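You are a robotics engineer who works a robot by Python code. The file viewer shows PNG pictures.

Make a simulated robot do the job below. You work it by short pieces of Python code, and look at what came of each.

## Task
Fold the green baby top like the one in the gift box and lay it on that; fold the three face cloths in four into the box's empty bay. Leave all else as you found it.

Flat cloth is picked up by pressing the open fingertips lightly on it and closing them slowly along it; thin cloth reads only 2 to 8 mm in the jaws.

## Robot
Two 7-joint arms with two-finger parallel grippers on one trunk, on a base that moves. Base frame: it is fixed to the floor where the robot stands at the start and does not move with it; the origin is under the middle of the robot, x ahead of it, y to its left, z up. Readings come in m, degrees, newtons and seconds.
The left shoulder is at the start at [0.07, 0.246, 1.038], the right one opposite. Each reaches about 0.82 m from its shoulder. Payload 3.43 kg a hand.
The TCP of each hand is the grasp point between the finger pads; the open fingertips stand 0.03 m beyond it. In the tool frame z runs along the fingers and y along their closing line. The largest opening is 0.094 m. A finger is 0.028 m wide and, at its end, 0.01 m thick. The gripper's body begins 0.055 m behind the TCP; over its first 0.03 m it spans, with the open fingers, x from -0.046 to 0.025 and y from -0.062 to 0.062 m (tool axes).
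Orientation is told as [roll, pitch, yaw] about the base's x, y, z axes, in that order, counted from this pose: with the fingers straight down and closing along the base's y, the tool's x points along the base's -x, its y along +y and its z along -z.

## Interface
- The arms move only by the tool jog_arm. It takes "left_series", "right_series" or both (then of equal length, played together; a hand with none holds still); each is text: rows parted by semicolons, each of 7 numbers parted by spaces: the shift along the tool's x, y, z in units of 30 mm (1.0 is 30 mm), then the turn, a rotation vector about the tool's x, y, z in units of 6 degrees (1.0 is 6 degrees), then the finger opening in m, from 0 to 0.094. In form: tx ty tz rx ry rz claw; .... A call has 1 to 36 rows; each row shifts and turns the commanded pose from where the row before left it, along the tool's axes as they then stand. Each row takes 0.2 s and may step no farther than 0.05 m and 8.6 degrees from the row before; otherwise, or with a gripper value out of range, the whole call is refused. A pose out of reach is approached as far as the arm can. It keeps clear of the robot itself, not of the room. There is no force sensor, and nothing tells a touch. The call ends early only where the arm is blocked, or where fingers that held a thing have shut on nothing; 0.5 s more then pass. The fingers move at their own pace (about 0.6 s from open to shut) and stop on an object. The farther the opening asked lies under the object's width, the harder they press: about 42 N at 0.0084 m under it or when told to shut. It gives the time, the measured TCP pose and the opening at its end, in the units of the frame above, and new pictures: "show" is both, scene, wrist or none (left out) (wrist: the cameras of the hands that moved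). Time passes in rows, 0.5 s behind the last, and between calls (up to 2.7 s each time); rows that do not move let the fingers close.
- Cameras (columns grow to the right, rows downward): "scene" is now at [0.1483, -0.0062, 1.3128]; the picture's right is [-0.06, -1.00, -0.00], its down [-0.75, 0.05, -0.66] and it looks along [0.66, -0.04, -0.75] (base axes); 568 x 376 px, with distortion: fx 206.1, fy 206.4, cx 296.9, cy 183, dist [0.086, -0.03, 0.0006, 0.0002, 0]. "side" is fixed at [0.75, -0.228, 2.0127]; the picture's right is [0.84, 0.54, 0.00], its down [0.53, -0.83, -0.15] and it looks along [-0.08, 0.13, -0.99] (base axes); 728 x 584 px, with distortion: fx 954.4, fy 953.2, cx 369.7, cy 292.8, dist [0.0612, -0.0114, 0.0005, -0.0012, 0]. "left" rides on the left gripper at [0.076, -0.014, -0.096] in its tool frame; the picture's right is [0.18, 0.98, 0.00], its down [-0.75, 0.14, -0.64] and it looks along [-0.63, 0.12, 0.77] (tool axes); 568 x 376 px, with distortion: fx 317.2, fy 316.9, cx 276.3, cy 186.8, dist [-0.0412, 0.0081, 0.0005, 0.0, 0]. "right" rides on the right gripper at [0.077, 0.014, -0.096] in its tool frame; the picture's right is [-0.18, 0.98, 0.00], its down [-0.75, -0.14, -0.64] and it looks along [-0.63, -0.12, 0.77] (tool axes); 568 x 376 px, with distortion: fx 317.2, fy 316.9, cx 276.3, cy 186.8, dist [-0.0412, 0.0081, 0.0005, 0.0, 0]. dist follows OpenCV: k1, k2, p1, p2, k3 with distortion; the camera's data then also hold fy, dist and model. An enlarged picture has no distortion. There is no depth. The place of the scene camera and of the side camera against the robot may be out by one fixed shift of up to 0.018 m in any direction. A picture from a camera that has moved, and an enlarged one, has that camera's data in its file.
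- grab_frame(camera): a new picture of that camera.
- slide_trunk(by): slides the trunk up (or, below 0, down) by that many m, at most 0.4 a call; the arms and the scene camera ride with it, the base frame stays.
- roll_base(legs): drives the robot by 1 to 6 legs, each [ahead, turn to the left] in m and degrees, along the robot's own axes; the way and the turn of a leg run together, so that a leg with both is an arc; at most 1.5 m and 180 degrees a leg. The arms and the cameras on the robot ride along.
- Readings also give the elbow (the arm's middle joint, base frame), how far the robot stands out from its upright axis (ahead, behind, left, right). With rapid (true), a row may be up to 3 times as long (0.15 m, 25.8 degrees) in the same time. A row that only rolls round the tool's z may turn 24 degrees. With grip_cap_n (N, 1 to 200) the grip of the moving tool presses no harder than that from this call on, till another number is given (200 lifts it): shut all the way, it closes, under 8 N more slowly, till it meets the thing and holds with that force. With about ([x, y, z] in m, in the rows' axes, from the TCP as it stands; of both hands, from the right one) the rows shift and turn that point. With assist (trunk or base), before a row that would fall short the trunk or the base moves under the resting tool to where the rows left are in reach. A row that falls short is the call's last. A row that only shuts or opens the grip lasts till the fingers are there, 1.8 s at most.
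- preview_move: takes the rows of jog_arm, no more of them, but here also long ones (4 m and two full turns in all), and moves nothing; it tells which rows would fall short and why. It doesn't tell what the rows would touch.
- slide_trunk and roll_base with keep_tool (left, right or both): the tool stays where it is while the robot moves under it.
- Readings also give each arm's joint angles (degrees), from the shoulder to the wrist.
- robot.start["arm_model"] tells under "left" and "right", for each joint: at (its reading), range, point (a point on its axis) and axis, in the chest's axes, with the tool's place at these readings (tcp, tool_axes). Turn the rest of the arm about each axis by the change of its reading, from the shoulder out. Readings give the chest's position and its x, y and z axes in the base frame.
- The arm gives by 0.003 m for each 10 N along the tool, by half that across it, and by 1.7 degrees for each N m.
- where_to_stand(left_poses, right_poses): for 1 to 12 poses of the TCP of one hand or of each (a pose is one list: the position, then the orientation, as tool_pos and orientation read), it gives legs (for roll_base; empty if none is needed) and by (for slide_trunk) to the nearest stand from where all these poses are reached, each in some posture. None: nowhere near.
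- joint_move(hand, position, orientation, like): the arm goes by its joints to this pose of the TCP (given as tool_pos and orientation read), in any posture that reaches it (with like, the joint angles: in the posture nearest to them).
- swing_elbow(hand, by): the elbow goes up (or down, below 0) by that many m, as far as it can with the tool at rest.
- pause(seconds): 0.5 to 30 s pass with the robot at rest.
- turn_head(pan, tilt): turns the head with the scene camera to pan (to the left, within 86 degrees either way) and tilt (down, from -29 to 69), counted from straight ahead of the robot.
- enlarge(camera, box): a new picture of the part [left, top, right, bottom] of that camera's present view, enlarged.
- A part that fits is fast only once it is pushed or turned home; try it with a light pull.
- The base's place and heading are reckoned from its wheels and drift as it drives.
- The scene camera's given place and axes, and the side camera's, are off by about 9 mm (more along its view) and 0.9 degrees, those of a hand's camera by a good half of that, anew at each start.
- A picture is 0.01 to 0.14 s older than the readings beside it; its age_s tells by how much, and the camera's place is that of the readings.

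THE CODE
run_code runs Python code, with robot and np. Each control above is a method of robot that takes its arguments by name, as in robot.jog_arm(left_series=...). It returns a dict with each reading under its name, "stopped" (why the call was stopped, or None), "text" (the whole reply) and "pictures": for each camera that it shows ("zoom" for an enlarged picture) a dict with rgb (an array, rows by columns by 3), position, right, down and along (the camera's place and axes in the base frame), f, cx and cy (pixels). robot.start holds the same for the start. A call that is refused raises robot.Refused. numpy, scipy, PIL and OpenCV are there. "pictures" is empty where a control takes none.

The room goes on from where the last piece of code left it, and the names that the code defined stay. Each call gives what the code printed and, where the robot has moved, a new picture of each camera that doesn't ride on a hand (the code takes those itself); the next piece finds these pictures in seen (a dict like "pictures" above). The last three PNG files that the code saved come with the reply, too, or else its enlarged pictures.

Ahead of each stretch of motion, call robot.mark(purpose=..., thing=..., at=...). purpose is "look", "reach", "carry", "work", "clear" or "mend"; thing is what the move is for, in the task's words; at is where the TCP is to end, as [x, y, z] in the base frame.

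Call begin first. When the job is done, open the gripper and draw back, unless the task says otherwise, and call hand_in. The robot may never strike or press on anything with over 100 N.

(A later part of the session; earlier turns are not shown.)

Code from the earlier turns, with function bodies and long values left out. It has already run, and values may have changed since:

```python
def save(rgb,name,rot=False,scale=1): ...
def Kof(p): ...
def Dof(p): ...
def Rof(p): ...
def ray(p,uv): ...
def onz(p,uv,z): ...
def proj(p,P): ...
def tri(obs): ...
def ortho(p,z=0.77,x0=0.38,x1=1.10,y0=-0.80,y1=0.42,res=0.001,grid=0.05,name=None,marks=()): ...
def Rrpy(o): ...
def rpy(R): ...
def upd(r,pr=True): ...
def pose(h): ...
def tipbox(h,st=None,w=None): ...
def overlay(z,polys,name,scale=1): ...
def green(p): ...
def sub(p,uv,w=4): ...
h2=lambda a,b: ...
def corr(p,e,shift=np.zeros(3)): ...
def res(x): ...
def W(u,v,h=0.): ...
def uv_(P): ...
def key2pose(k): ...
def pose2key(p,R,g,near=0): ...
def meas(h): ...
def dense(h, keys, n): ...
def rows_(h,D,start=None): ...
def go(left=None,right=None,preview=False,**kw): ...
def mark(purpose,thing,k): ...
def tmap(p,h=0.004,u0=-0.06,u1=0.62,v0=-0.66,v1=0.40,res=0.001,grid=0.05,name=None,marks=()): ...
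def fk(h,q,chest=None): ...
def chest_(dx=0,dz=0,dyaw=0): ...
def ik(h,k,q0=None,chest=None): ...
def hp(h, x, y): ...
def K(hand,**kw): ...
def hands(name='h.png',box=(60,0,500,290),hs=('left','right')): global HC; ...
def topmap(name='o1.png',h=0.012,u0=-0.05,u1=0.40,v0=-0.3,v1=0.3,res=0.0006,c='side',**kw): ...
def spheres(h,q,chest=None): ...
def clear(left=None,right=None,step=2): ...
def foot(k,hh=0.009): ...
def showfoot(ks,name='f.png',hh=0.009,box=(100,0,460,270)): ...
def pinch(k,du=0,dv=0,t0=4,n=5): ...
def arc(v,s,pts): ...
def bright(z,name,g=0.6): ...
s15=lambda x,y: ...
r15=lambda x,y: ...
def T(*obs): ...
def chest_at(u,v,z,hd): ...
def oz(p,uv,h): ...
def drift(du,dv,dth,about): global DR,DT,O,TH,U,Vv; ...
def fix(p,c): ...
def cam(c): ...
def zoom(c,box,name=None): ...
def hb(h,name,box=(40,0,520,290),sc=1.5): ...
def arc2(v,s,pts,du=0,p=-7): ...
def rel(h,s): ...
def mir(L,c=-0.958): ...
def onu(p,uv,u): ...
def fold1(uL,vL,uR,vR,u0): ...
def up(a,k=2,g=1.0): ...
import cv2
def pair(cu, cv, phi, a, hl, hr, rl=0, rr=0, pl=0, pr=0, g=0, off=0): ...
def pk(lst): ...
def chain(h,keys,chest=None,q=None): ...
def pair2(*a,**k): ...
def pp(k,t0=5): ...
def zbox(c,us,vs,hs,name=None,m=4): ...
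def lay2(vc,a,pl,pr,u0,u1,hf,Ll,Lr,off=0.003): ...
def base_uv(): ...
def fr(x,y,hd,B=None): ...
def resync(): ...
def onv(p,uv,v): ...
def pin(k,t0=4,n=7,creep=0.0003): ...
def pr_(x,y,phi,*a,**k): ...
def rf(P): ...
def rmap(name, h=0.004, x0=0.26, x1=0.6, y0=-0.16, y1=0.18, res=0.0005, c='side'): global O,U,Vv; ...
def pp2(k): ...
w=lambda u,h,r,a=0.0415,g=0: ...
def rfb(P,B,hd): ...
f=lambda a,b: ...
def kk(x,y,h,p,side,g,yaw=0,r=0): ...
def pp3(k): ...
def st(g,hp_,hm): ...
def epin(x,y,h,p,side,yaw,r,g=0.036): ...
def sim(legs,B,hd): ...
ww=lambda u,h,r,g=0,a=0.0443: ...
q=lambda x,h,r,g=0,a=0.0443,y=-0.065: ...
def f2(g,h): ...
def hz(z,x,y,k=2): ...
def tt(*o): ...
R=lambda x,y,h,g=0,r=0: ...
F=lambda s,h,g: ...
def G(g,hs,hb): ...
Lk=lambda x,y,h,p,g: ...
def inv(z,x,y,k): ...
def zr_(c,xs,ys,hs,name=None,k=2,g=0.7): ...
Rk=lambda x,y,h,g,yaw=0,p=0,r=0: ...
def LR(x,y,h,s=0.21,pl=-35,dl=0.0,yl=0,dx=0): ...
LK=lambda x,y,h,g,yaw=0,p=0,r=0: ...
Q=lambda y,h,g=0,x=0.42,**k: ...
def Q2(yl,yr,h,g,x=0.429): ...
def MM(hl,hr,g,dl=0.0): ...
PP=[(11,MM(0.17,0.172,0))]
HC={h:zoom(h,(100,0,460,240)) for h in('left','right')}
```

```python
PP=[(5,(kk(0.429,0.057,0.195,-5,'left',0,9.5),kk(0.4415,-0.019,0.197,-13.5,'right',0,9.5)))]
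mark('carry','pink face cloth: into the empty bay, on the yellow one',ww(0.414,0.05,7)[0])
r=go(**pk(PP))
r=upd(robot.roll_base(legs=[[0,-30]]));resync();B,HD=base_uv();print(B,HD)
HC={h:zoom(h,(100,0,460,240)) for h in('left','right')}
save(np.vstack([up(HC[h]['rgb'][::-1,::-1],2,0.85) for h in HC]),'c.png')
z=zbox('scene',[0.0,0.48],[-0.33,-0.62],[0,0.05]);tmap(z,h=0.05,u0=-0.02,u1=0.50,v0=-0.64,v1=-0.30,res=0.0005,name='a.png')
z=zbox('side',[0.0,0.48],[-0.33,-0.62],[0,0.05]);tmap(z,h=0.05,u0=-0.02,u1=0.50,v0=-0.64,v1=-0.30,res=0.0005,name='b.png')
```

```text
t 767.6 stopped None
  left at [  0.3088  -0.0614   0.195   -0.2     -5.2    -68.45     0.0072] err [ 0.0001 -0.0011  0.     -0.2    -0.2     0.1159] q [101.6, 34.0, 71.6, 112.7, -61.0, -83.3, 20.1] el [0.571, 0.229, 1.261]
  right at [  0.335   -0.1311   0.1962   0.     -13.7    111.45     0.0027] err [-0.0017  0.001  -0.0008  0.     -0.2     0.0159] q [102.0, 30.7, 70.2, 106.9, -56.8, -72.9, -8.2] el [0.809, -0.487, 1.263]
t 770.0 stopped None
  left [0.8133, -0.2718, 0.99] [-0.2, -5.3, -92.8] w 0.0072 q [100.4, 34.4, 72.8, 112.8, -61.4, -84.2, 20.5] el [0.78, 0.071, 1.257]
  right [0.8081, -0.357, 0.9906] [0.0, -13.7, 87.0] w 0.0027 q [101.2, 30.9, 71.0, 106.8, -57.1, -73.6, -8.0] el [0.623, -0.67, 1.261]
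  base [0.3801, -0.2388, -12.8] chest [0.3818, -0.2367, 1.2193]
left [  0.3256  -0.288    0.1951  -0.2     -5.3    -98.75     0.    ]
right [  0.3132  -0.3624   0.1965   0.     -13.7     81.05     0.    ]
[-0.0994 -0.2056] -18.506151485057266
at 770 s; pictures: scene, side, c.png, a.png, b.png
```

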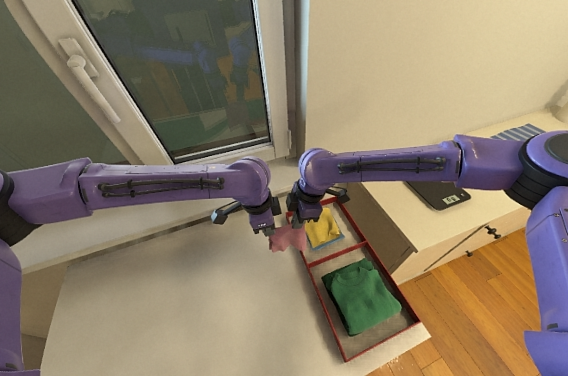

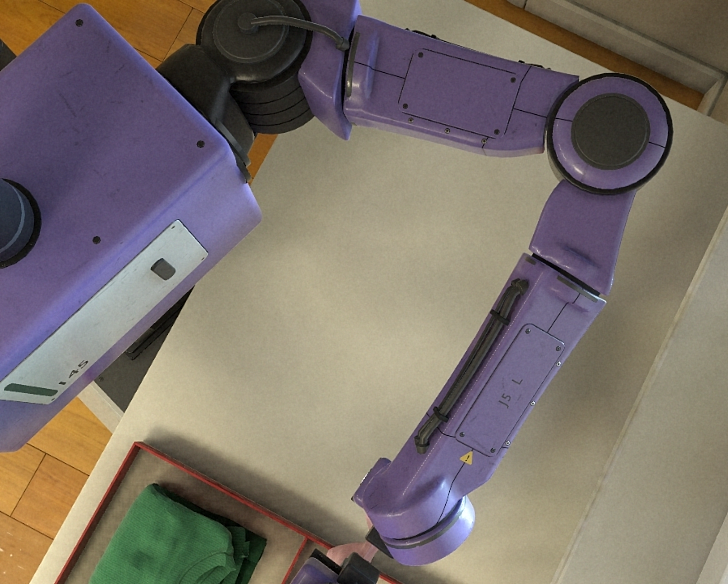

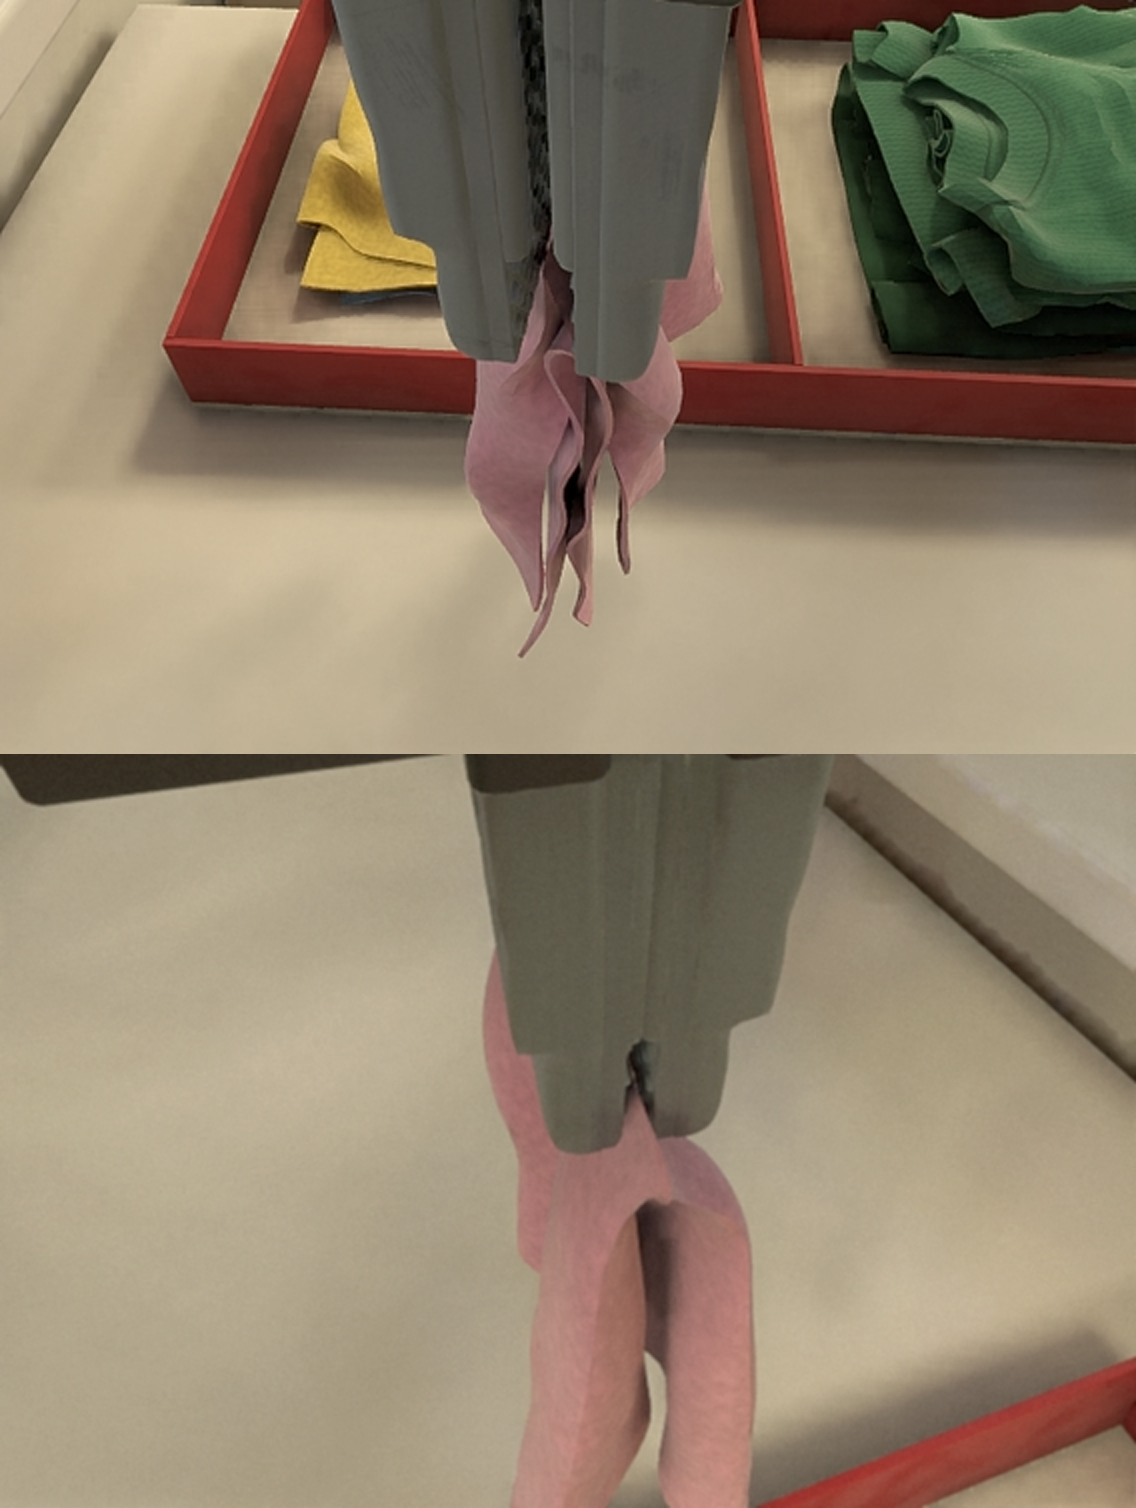

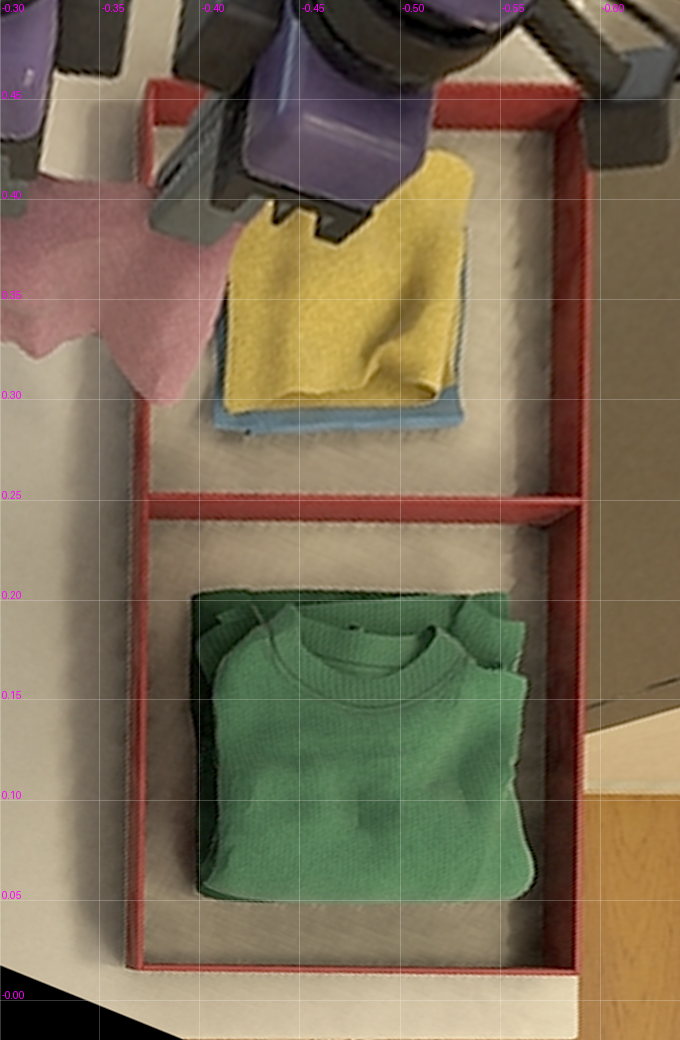

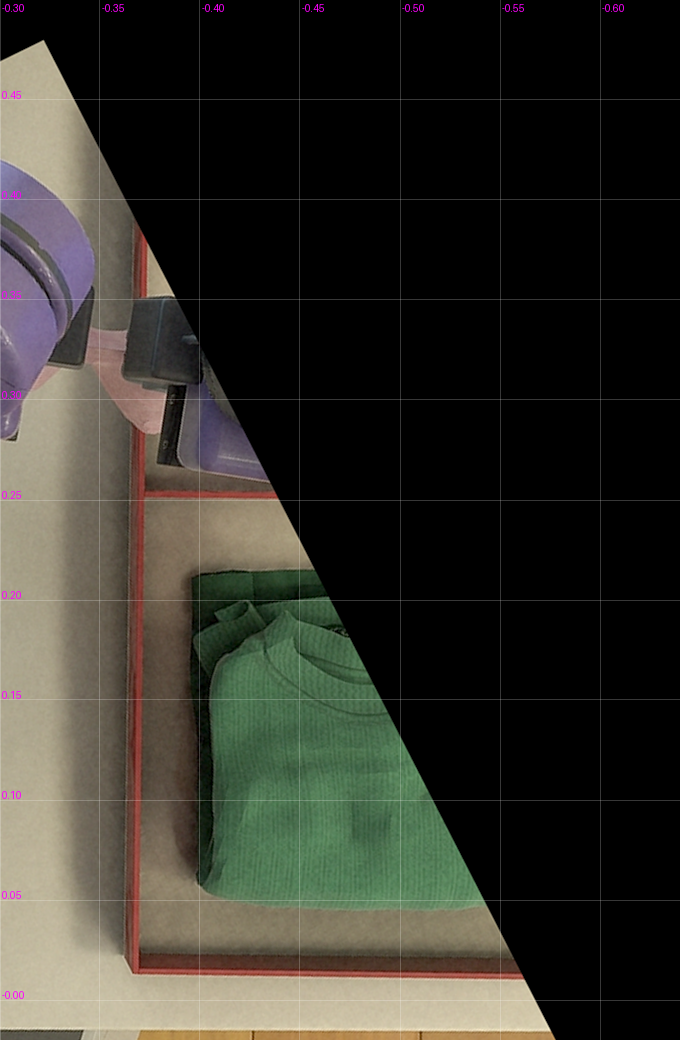

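```python
w2=lambda u,h,r,g=0,v=-0.479,phi=0,a=0.0376:pair(u,v,phi,a,h,h+0.0015,-r,r,-5.3,-13.7,g)
PC=[(6,w2(0.303,0.197,0,v=-0.405,phi=5)),(13,w2(0.29,0.17,0))]
r=go(**pk(PC),preview=True)
if 'every row' in r['text']:
    r=go(**pk(PC))
    HC={h:zoom(h,(60,0,500,290)) for h in('left','right')}
    save(np.vstack([up(HC[h]['rgb'][::-1,::-1],2,0.85) for h in HC]),'c.png')
    z=zbox('scene',[0.24,0.45],[-0.39,-0.57],[0,0.17]);save(up(z['rgb'],2,0.8),'a.png')
```

```text
left max step [0.017 0.912]
right max step [0.017 0.912]
every row is in reach
t 773.1 stopped None
  left at [  0.2896  -0.4413   0.17    -0.1     -5.4    -90.15     0.0072] err [-0.0004  0.0001  0.     -0.1    -0.1    -0.15  ] q [96.7, 3.0, 72.8, 86.5, -59.7, -81.0, 33.1] el [0.783, -0.087, 1.244]
  right at [  0.2894  -0.5162   0.1713   0.1    -13.6     89.95     0.0027] err [-0.0006  0.0004 -0.0002  0.1     0.1    -0.05  ] q [98.3, 53.0, 69.2, 107.0, -54.4, -80.1, -36.5] el [0.541, -0.744, 1.236]
at 774 s; pictures: scene, side, c.png, a.png
```

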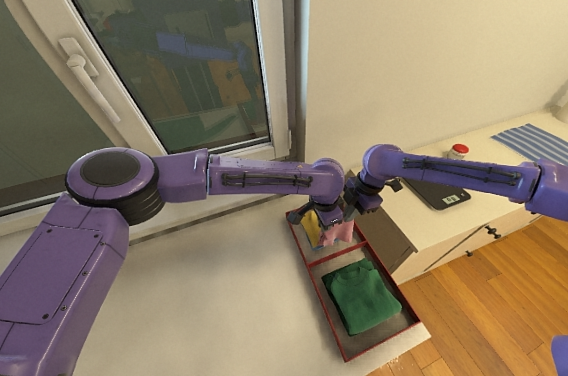

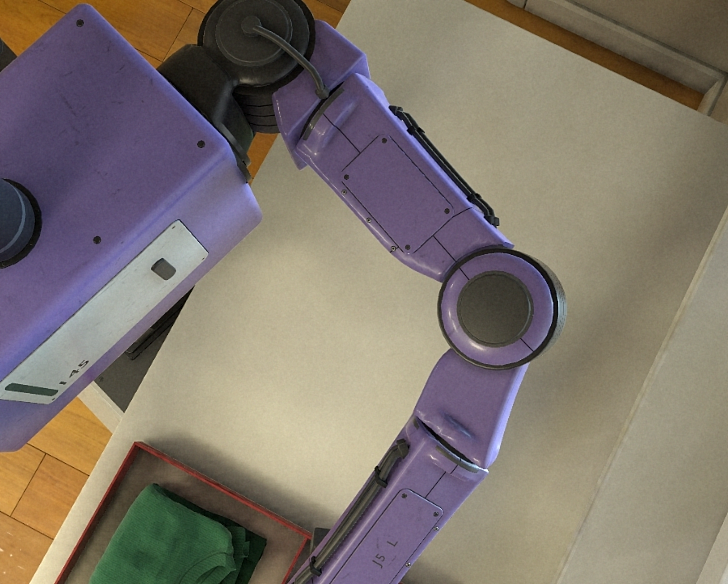

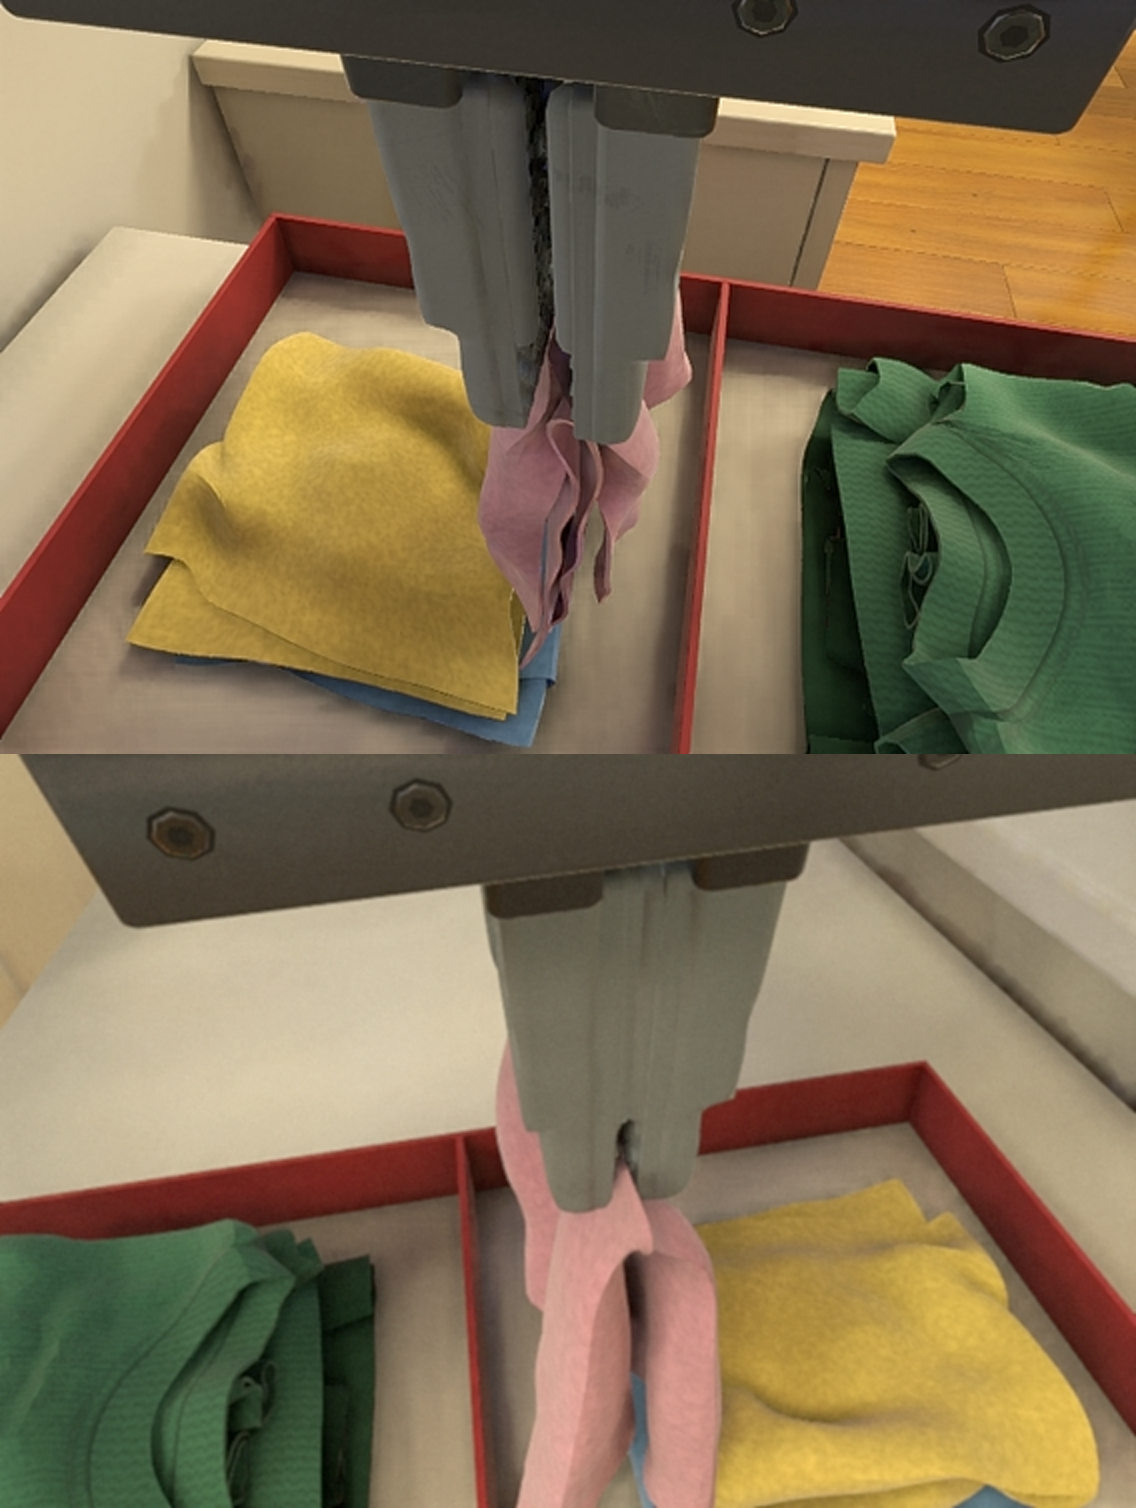

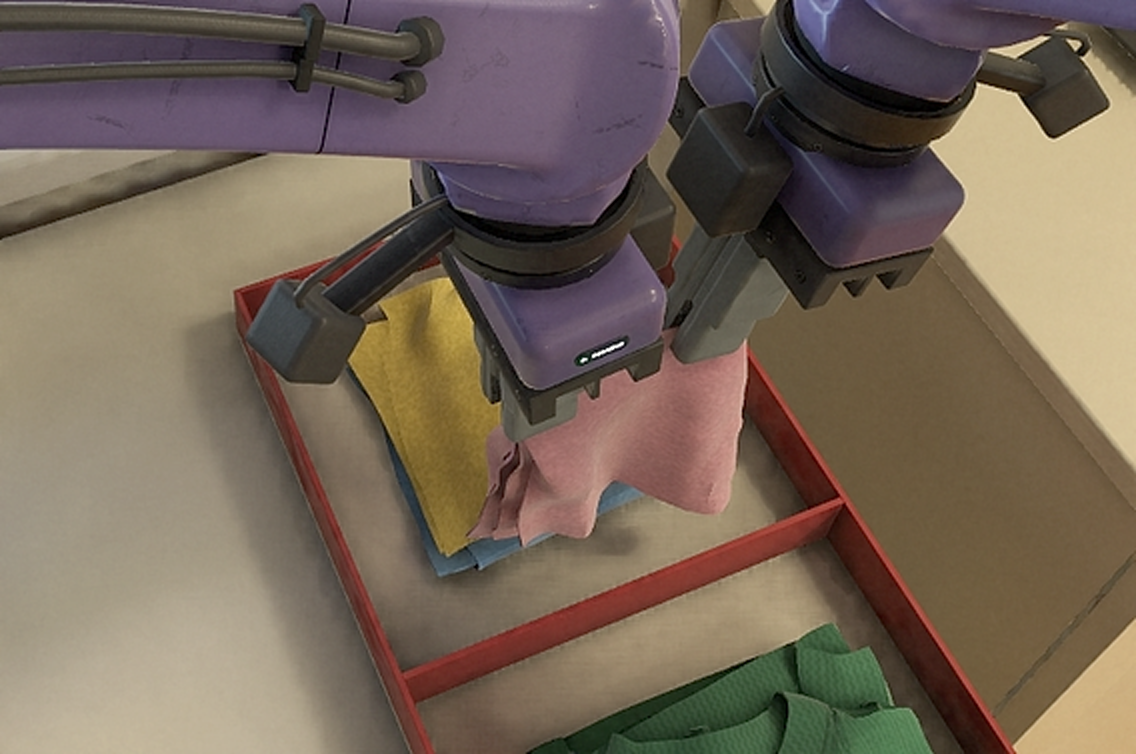

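```python
L=HC['left']
print('inner far',T((L,inv(L,521,667,2)),(z,(470/2,538/2))))
print('outer near',T((L,inv(L,603,600,2)),(z,(522/2,546/2))))
print('yellow corner',T((L,inv(L,517,712,2)),(z,(447/2,556/2))))
print('blue corner',T((L,inv(L,531,744,2)),(z,(440/2,576/2))))
```

```text
inner far (array([ 0.2982, -0.4289,  0.0451]), [0.0003, 0.0003])
outer near (array([ 0.2774, -0.4423,  0.0684]), [0.0005, 0.0005])
yellow corner (array([ 0.2972, -0.4182,  0.0384]), [0.0012, 0.0012])
blue corner (array([ 0.2922, -0.4127,  0.0323]), [0.0011, 0.0011])
at 774 s; pictures: none, as the robot has not moved
```

```python
R_=HC['right']
print('far-left top',T((L,inv(L,146,552,2)),(R_,inv(R_,948,1214-754,2))))
print('far-left low',T((L,inv(L,128,640,2)),(R_,inv(R_,897,1181-754,2))))
print('far-right',T((L,inv(L,297,334,2)),(R_,inv(R_,1092,1490-754,2))))
print('yl low vs scene',T((L,inv(L,146,552,2)),(z,(380/2,300/2))))
print('floor corner FL',T((R_,inv(R_,908,1124-754,2)),(z,(240/2,335/2))), 'rim',T((R_,inv(R_,924,1063-754,2)),(z,(235/2,291/2))))
print('divider rim R',T((L,inv(L,726,283,2)),(z,(843/2,500/2))),'foot',T((L,inv(L,724,338,2)),(z,(812/2,543/2))))
```

```text
far-left top (array([ 0.4315, -0.4463,  0.0293]), [0.0003, 0.0003])
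far-left low (array([ 0.4254, -0.4212,  0.0221]), [0.0002, 0.0002])
far-right (array([ 0.4193, -0.5436,  0.0304]), [0.0026, 0.0026])
yl low vs scene (array([ 0.4386, -0.4479,  0.0237]), [0.003, 0.003])
floor corner FL (array([ 0.4597, -0.3759,  0.0048]), [0.0014, 0.0014]) rim (array([ 0.4608, -0.3758,  0.0427]), [0.0025, 0.0025])
divider rim R (array([ 0.2485, -0.5911,  0.049 ]), [0.0003, 0.0003]) foot (array([ 0.2446, -0.5784,  0.0269]), [0.0015, 0.0015])
at 774 s; pictures: none, as the robot has not moved
```

```python
PD=[(3,w2(0.287,0.152,0)),(6,w2(0.301,0.136,0)),(9,w2(0.322,0.121,1)),(13,w2(0.362,0.094,3)),(17,w2(0.397,0.066,6)),(21,w2(0.414,0.051,7))]
r=go(**pk(PD),preview=True)
if 'every row' in r['text']:
    r=go(**pk(PD))
    HC={h:zoom(h,(0,0,568,376)) for h in('left','right')}
    save(np.vstack([up(HC[h]['rgb'][::-1,::-1],2,0.85) for h in HC]),'c.png')
    z=zbox('scene',[0.24,0.46],[-0.38,-0.58],[0,0.07]);save(up(z['rgb'],2,0.8),'a.png')
```

```text
left max step [0.013 0.877]
right max step [0.013 0.877]
every row is in reach
t 778.6 stopped None
  left at [  0.4138  -0.4412   0.0508  -7.2     -5.5    -90.05     0.0072] err [-0.0002  0.0002 -0.0002 -0.2    -0.2    -0.05  ] q [75.0, -8.3, 75.9, 36.2, -56.4, -82.3, -5.2] el [0.753, -0.139, 1.141]
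  right at [  0.4134  -0.5165   0.0522   6.9    -13.4     89.75     0.0027] err [-0.0006  0.0001 -0.0003 -0.1     0.3    -0.25  ] q [78.5, 18.0, 73.1, 49.0, -44.8, -85.3, -58.2] el [0.653, -0.613, 1.156]
at 779 s; pictures: scene, side, c.png, a.png
```

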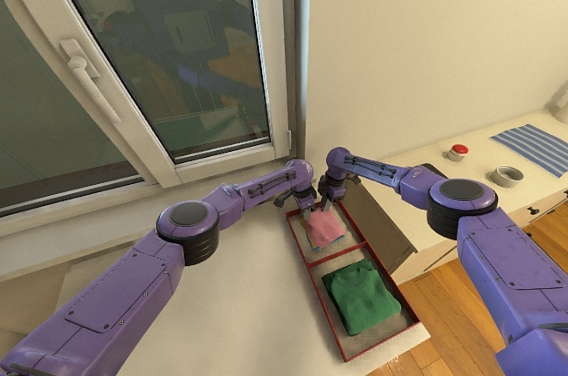

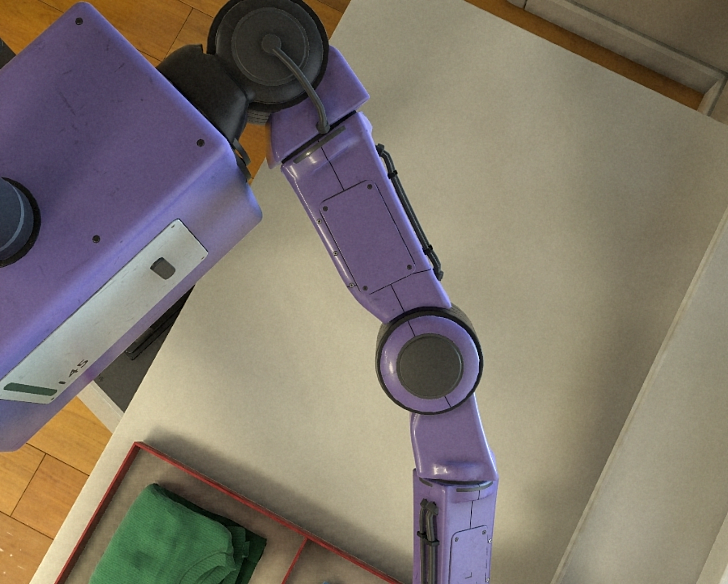

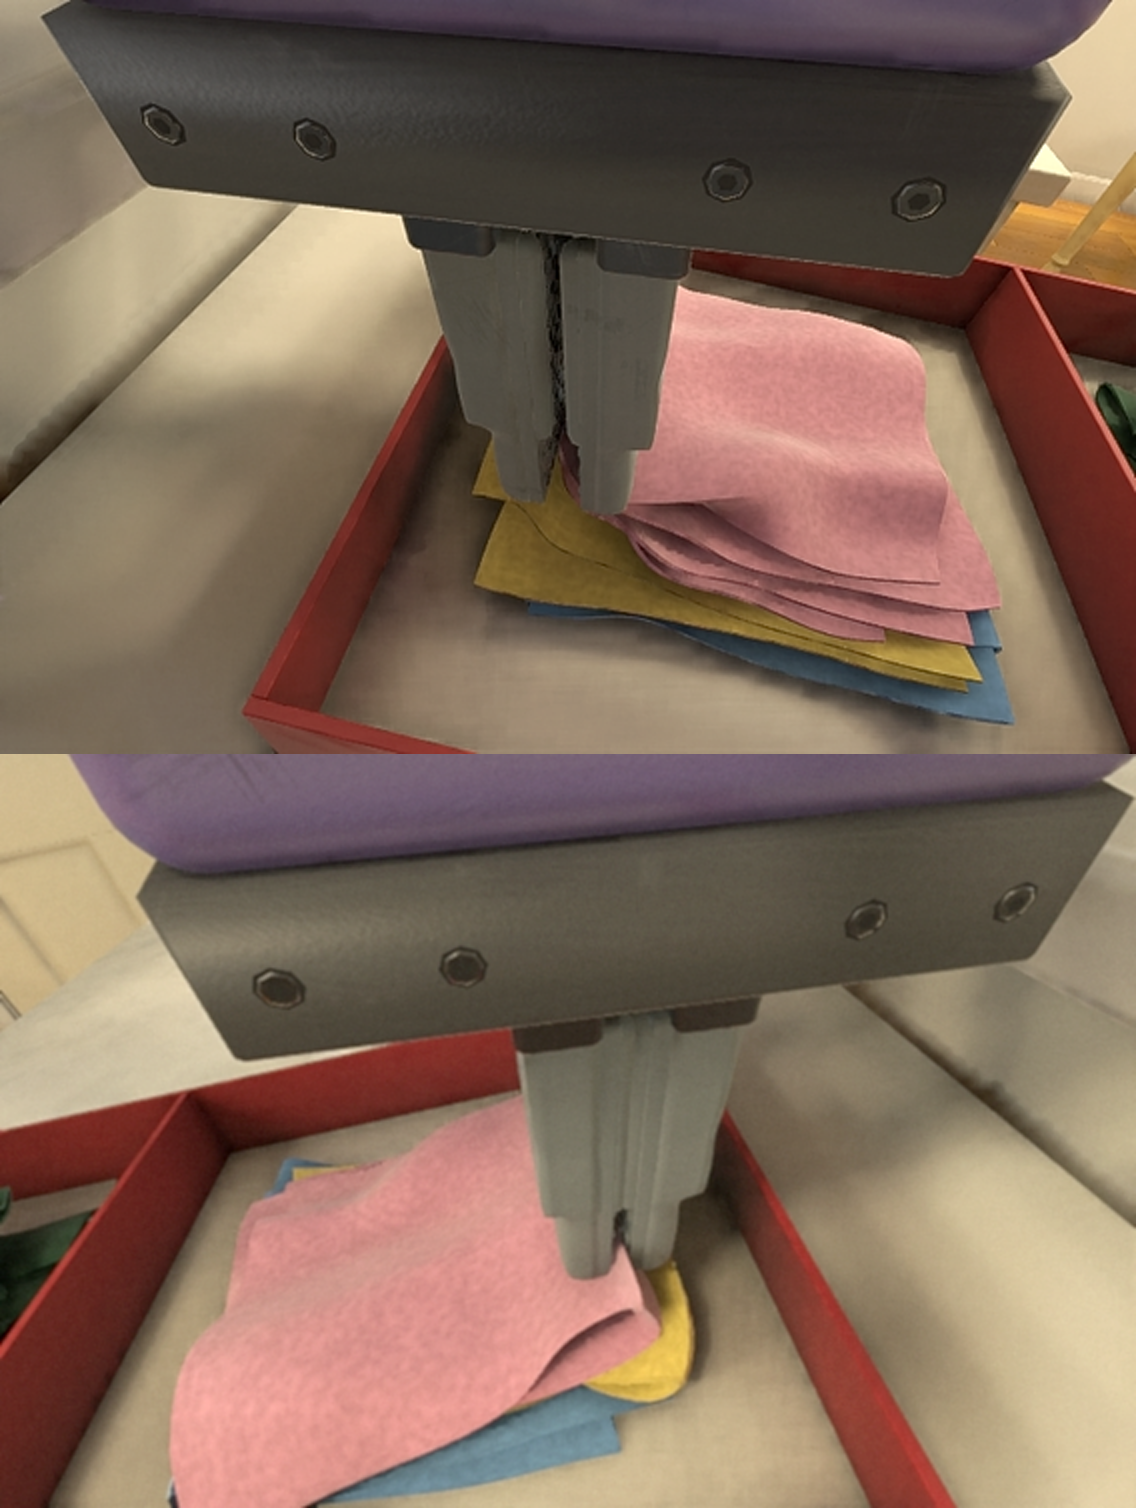

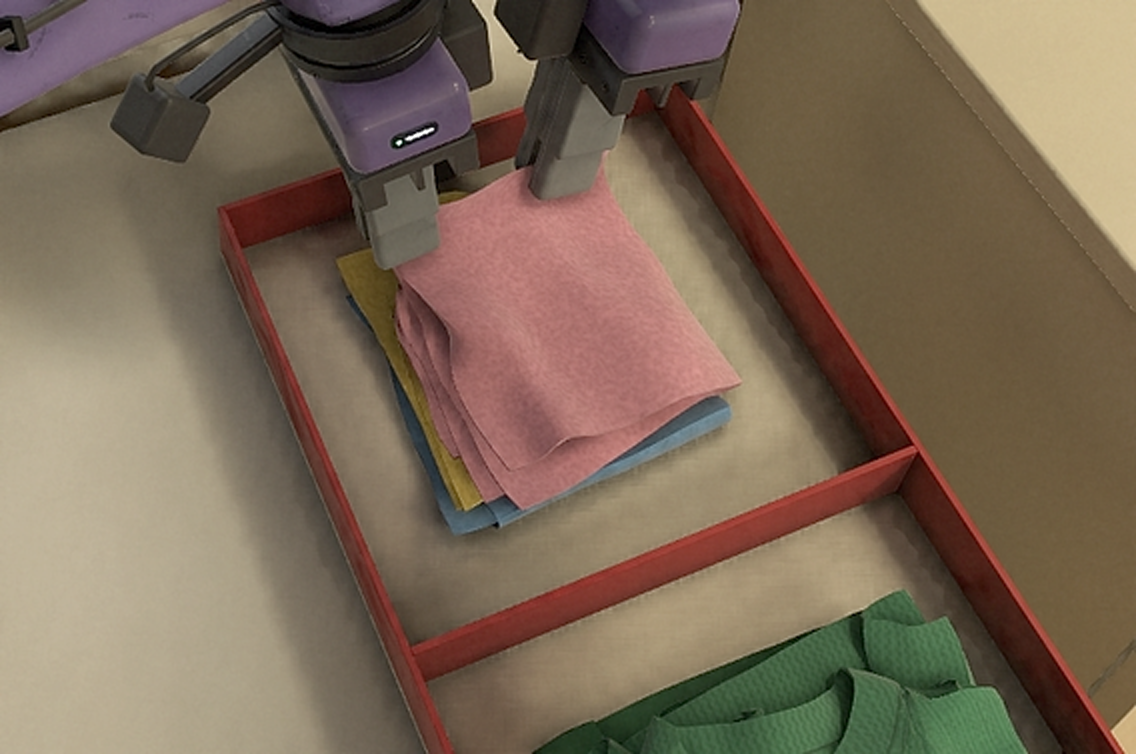

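```python
PO=[(2,w2(0.415,0.047,7)),(5,w2(0.419,0.047,7,0.017)),(8,w2(0.424,0.062,7,0.018)),(11,w2(0.428,0.085,5,0.018,a=0.04)),(17,w2(0.415,0.15,0,0.022,a=0.06))]
r=go(**pk(PO),preview=True)
if 'every row' in r['text']:
    mark('clear','pink face cloth',PO[-1][1][0])
    r=go(**pk(PO))
    HC={h:zoom(h,(0,0,568,376)) for h in('left','right')}
    save(np.vstack([up(HC[h]['rgb'][::-1,::-1],2,0.95) for h in HC]),'c.png')
    z=zbox('scene',[0.24,0.46],[-0.38,-0.58],[0,0.07]);save(up(z['rgb'],2,0.8),'a.png')
    tmap(z,h=0.04,u0=0.23,u1=0.48,v0=-0.61,v1=-0.35,res=0.0003,name='b.png')
```

```text
left max step [0.015 1.059]
right max step [0.015 1.059]
every row is in reach
t 782.8 stopped None
  left at [  0.4148  -0.419    0.1496  -0.2     -5.3    -90.15     0.0203] err [-0.0002 -0.     -0.0004 -0.2     0.     -0.15  ] q [90.5, 5.7, 74.4, 66.5, -57.6, -83.9, 12.1] el [0.788, -0.074, 1.212]
  right at [  0.415   -0.5389   0.1512   0.2    -13.6     89.85     0.0227] err [-0.      0.0001 -0.0003  0.2     0.1    -0.15  ] q [90.5, 31.2, 73.9, 68.7, -45.3, -85.2, -51.0] el [0.625, -0.672, 1.211]
at 783 s; pictures: scene, side, c.png, a.png, b.png
```

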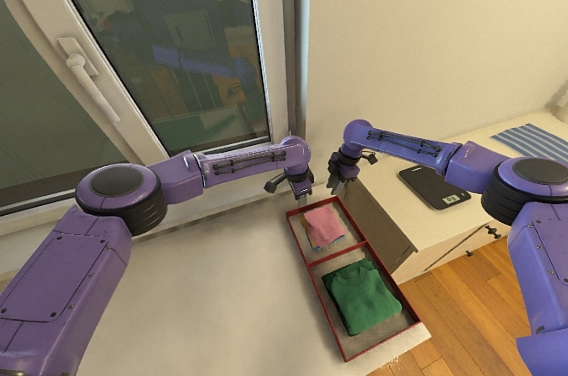

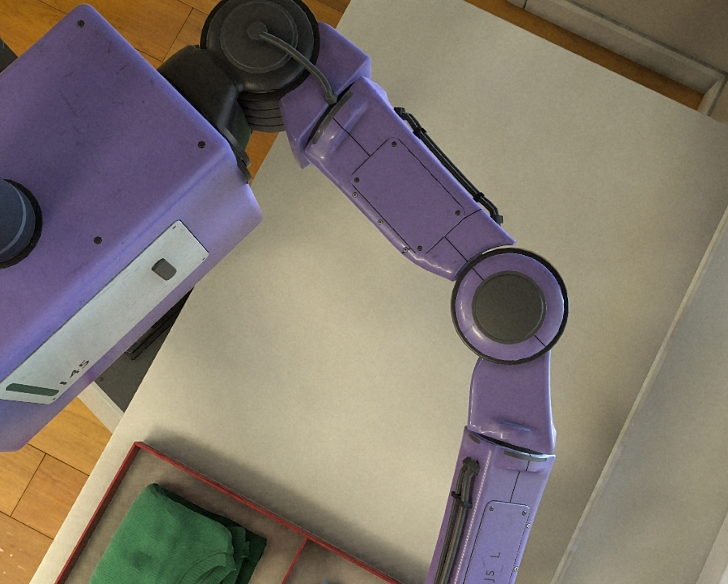

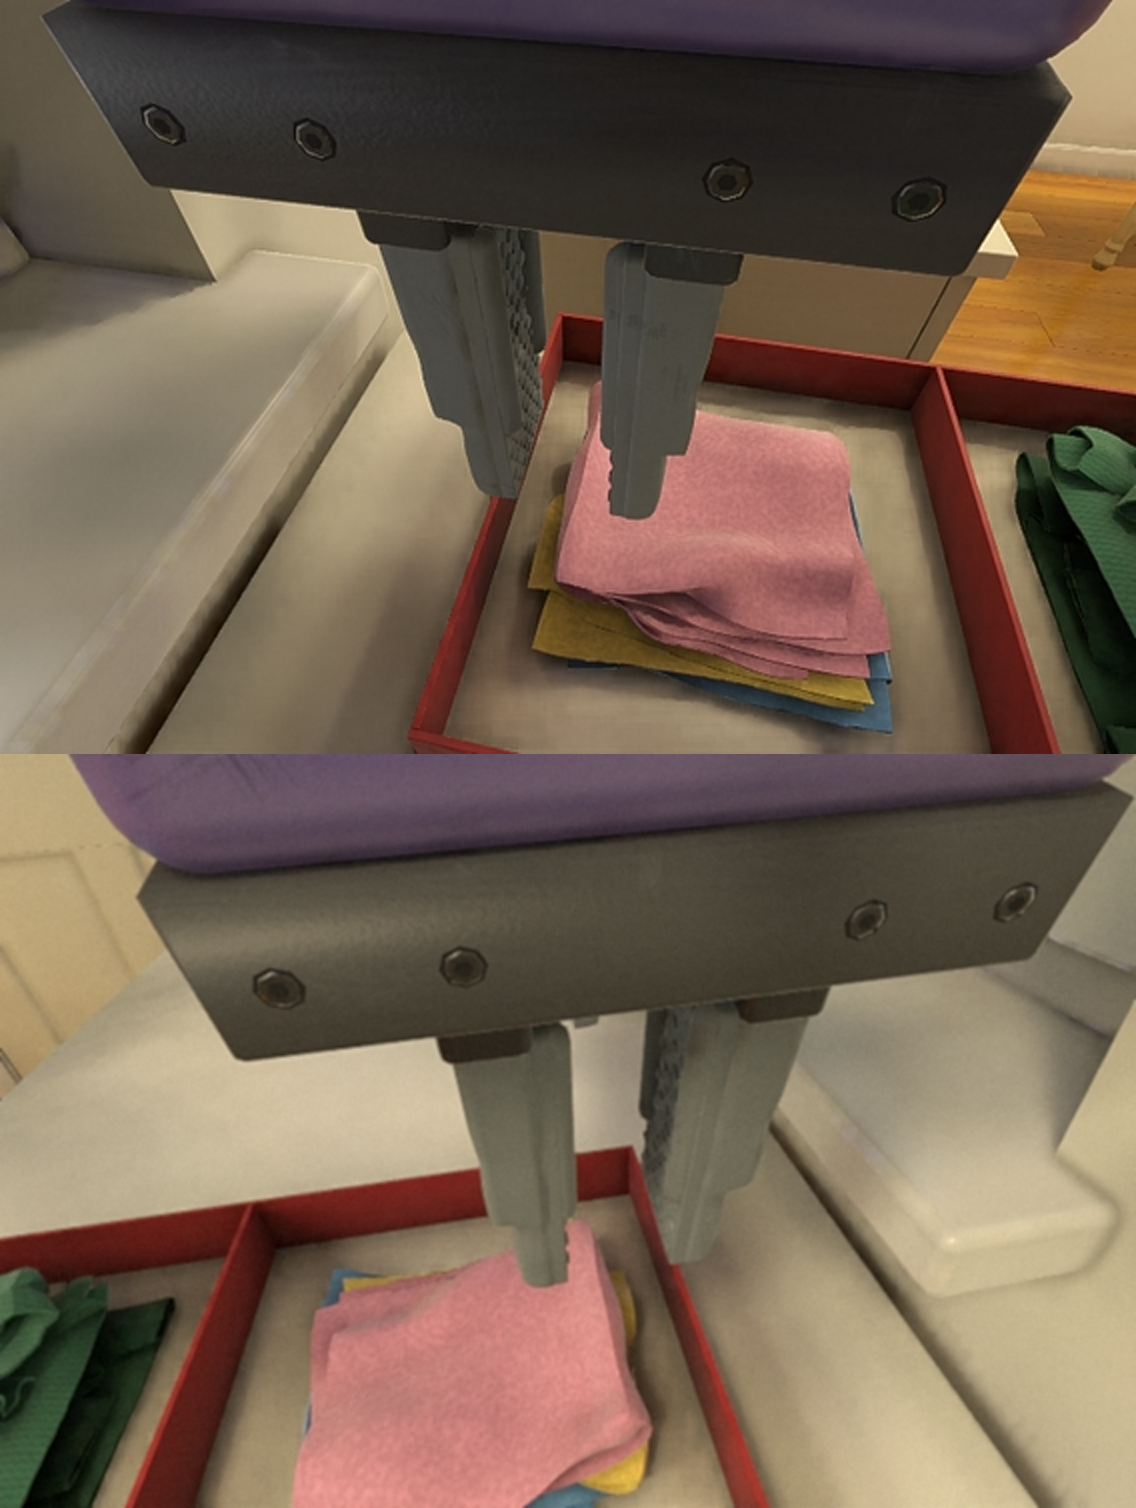

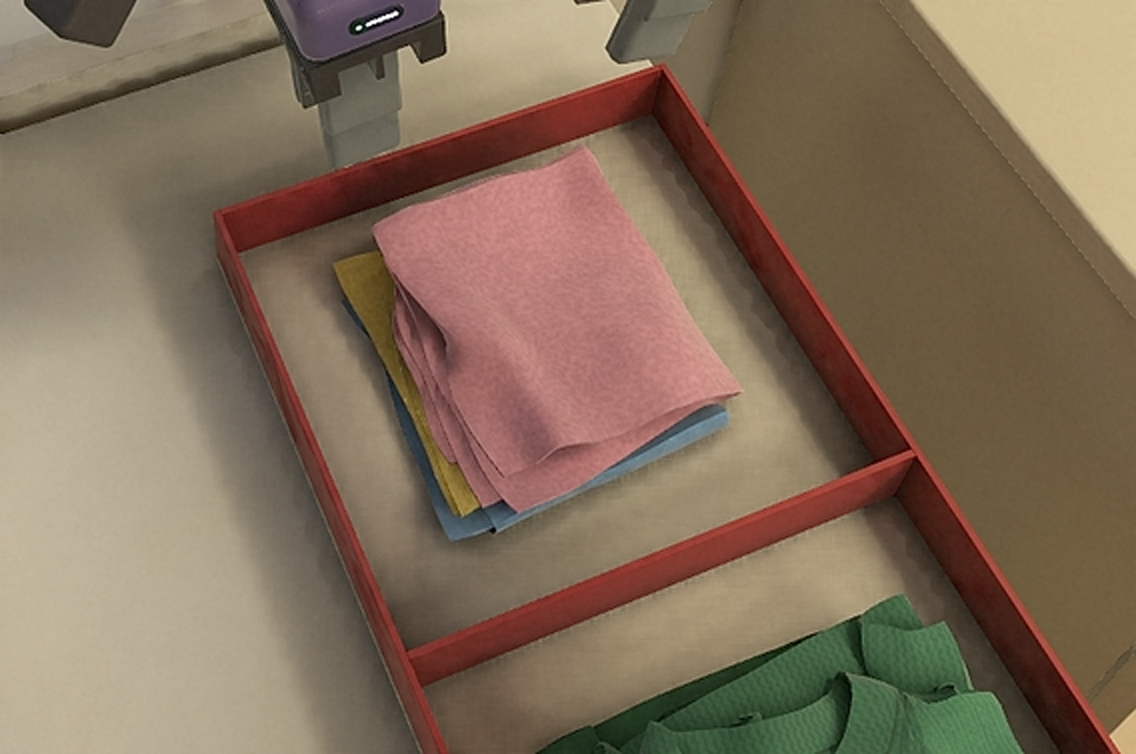

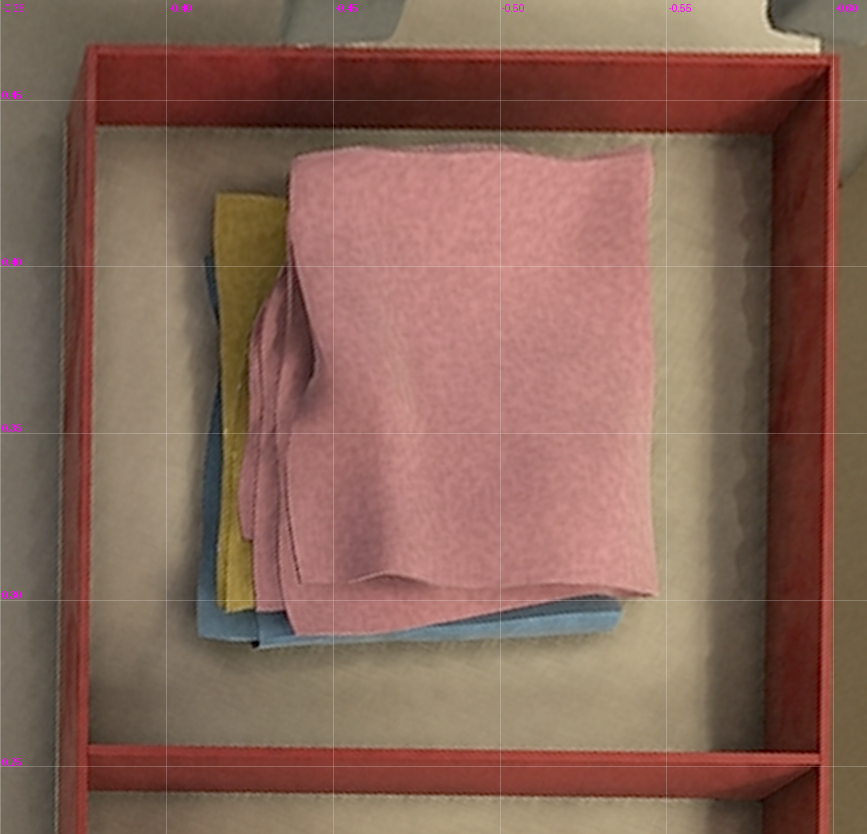

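```python
kl=K('left',u=0.31,v=-0.27,h=0.27,p=-3,g=0.07);kr=K('right',u=0.27,v=-0.60,h=0.28,p=-5,g=0.07)
kl1=K('left',u=0.385,v=-0.375,h=0.205,g=0.04);kr1=K('right',u=0.37,v=-0.56,h=0.21,p=-11,g=0.04)
r=go(left=[(5,kl1),(12,kl)],right=[(5,kr1),(12,kr)],preview=True)
if 'every row' in r['text']:
    mark('clear','gift box',kl)
    r=go(left=[(5,kl1),(12,kl)],right=[(5,kr1),(12,kr)])
    z=zbox('scene',[0.0,0.47],[-0.35,-0.61],[0,0.07]);save(up(z['rgb'],3,0.8),'a.png')
    HC={h:zoom(h,(0,0,568,376)) for h in('left','right')}
    save(np.vstack([up(HC[h]['rgb'][::-1,::-1],2,0.9) for h in HC]),'b.png')
    s=robot.start['pictures'];print(list(s))
    save(np.hstack([cv2.copyMakeBorder(s['scene']['rgb'],0,584-376,0,0,cv2.BORDER_CONSTANT),s['side']['rgb']]),'c.png')
```

```text
left max step [0.026 0.47 ]
right max step [0.023 1.094]
every row is in reach
t 785.7 stopped None
  left at [  0.3101  -0.2696   0.2693   0.      -3.3    -90.05     0.0703] err [ 0.0001  0.0004 -0.0007  0.     -0.3    -0.05  ] q [111.3, 37.0, 74.8, 117.8, -48.8, -92.2, 33.4] el [0.765, 0.086, 1.302]
  right at [ 0.27   -0.5998  0.2801  0.1    -5.     89.95    0.0697] err [-0.      0.0002  0.0001  0.1     0.     -0.05  ] q [114.5, 61.5, 68.6, 108.2, -42.6, -102.2, -32.7] el [0.493, -0.76, 1.277]
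['scene', 'right', 'left', 'side']
at 786 s; pictures: scene, side, a.png, b.png, c.png
```

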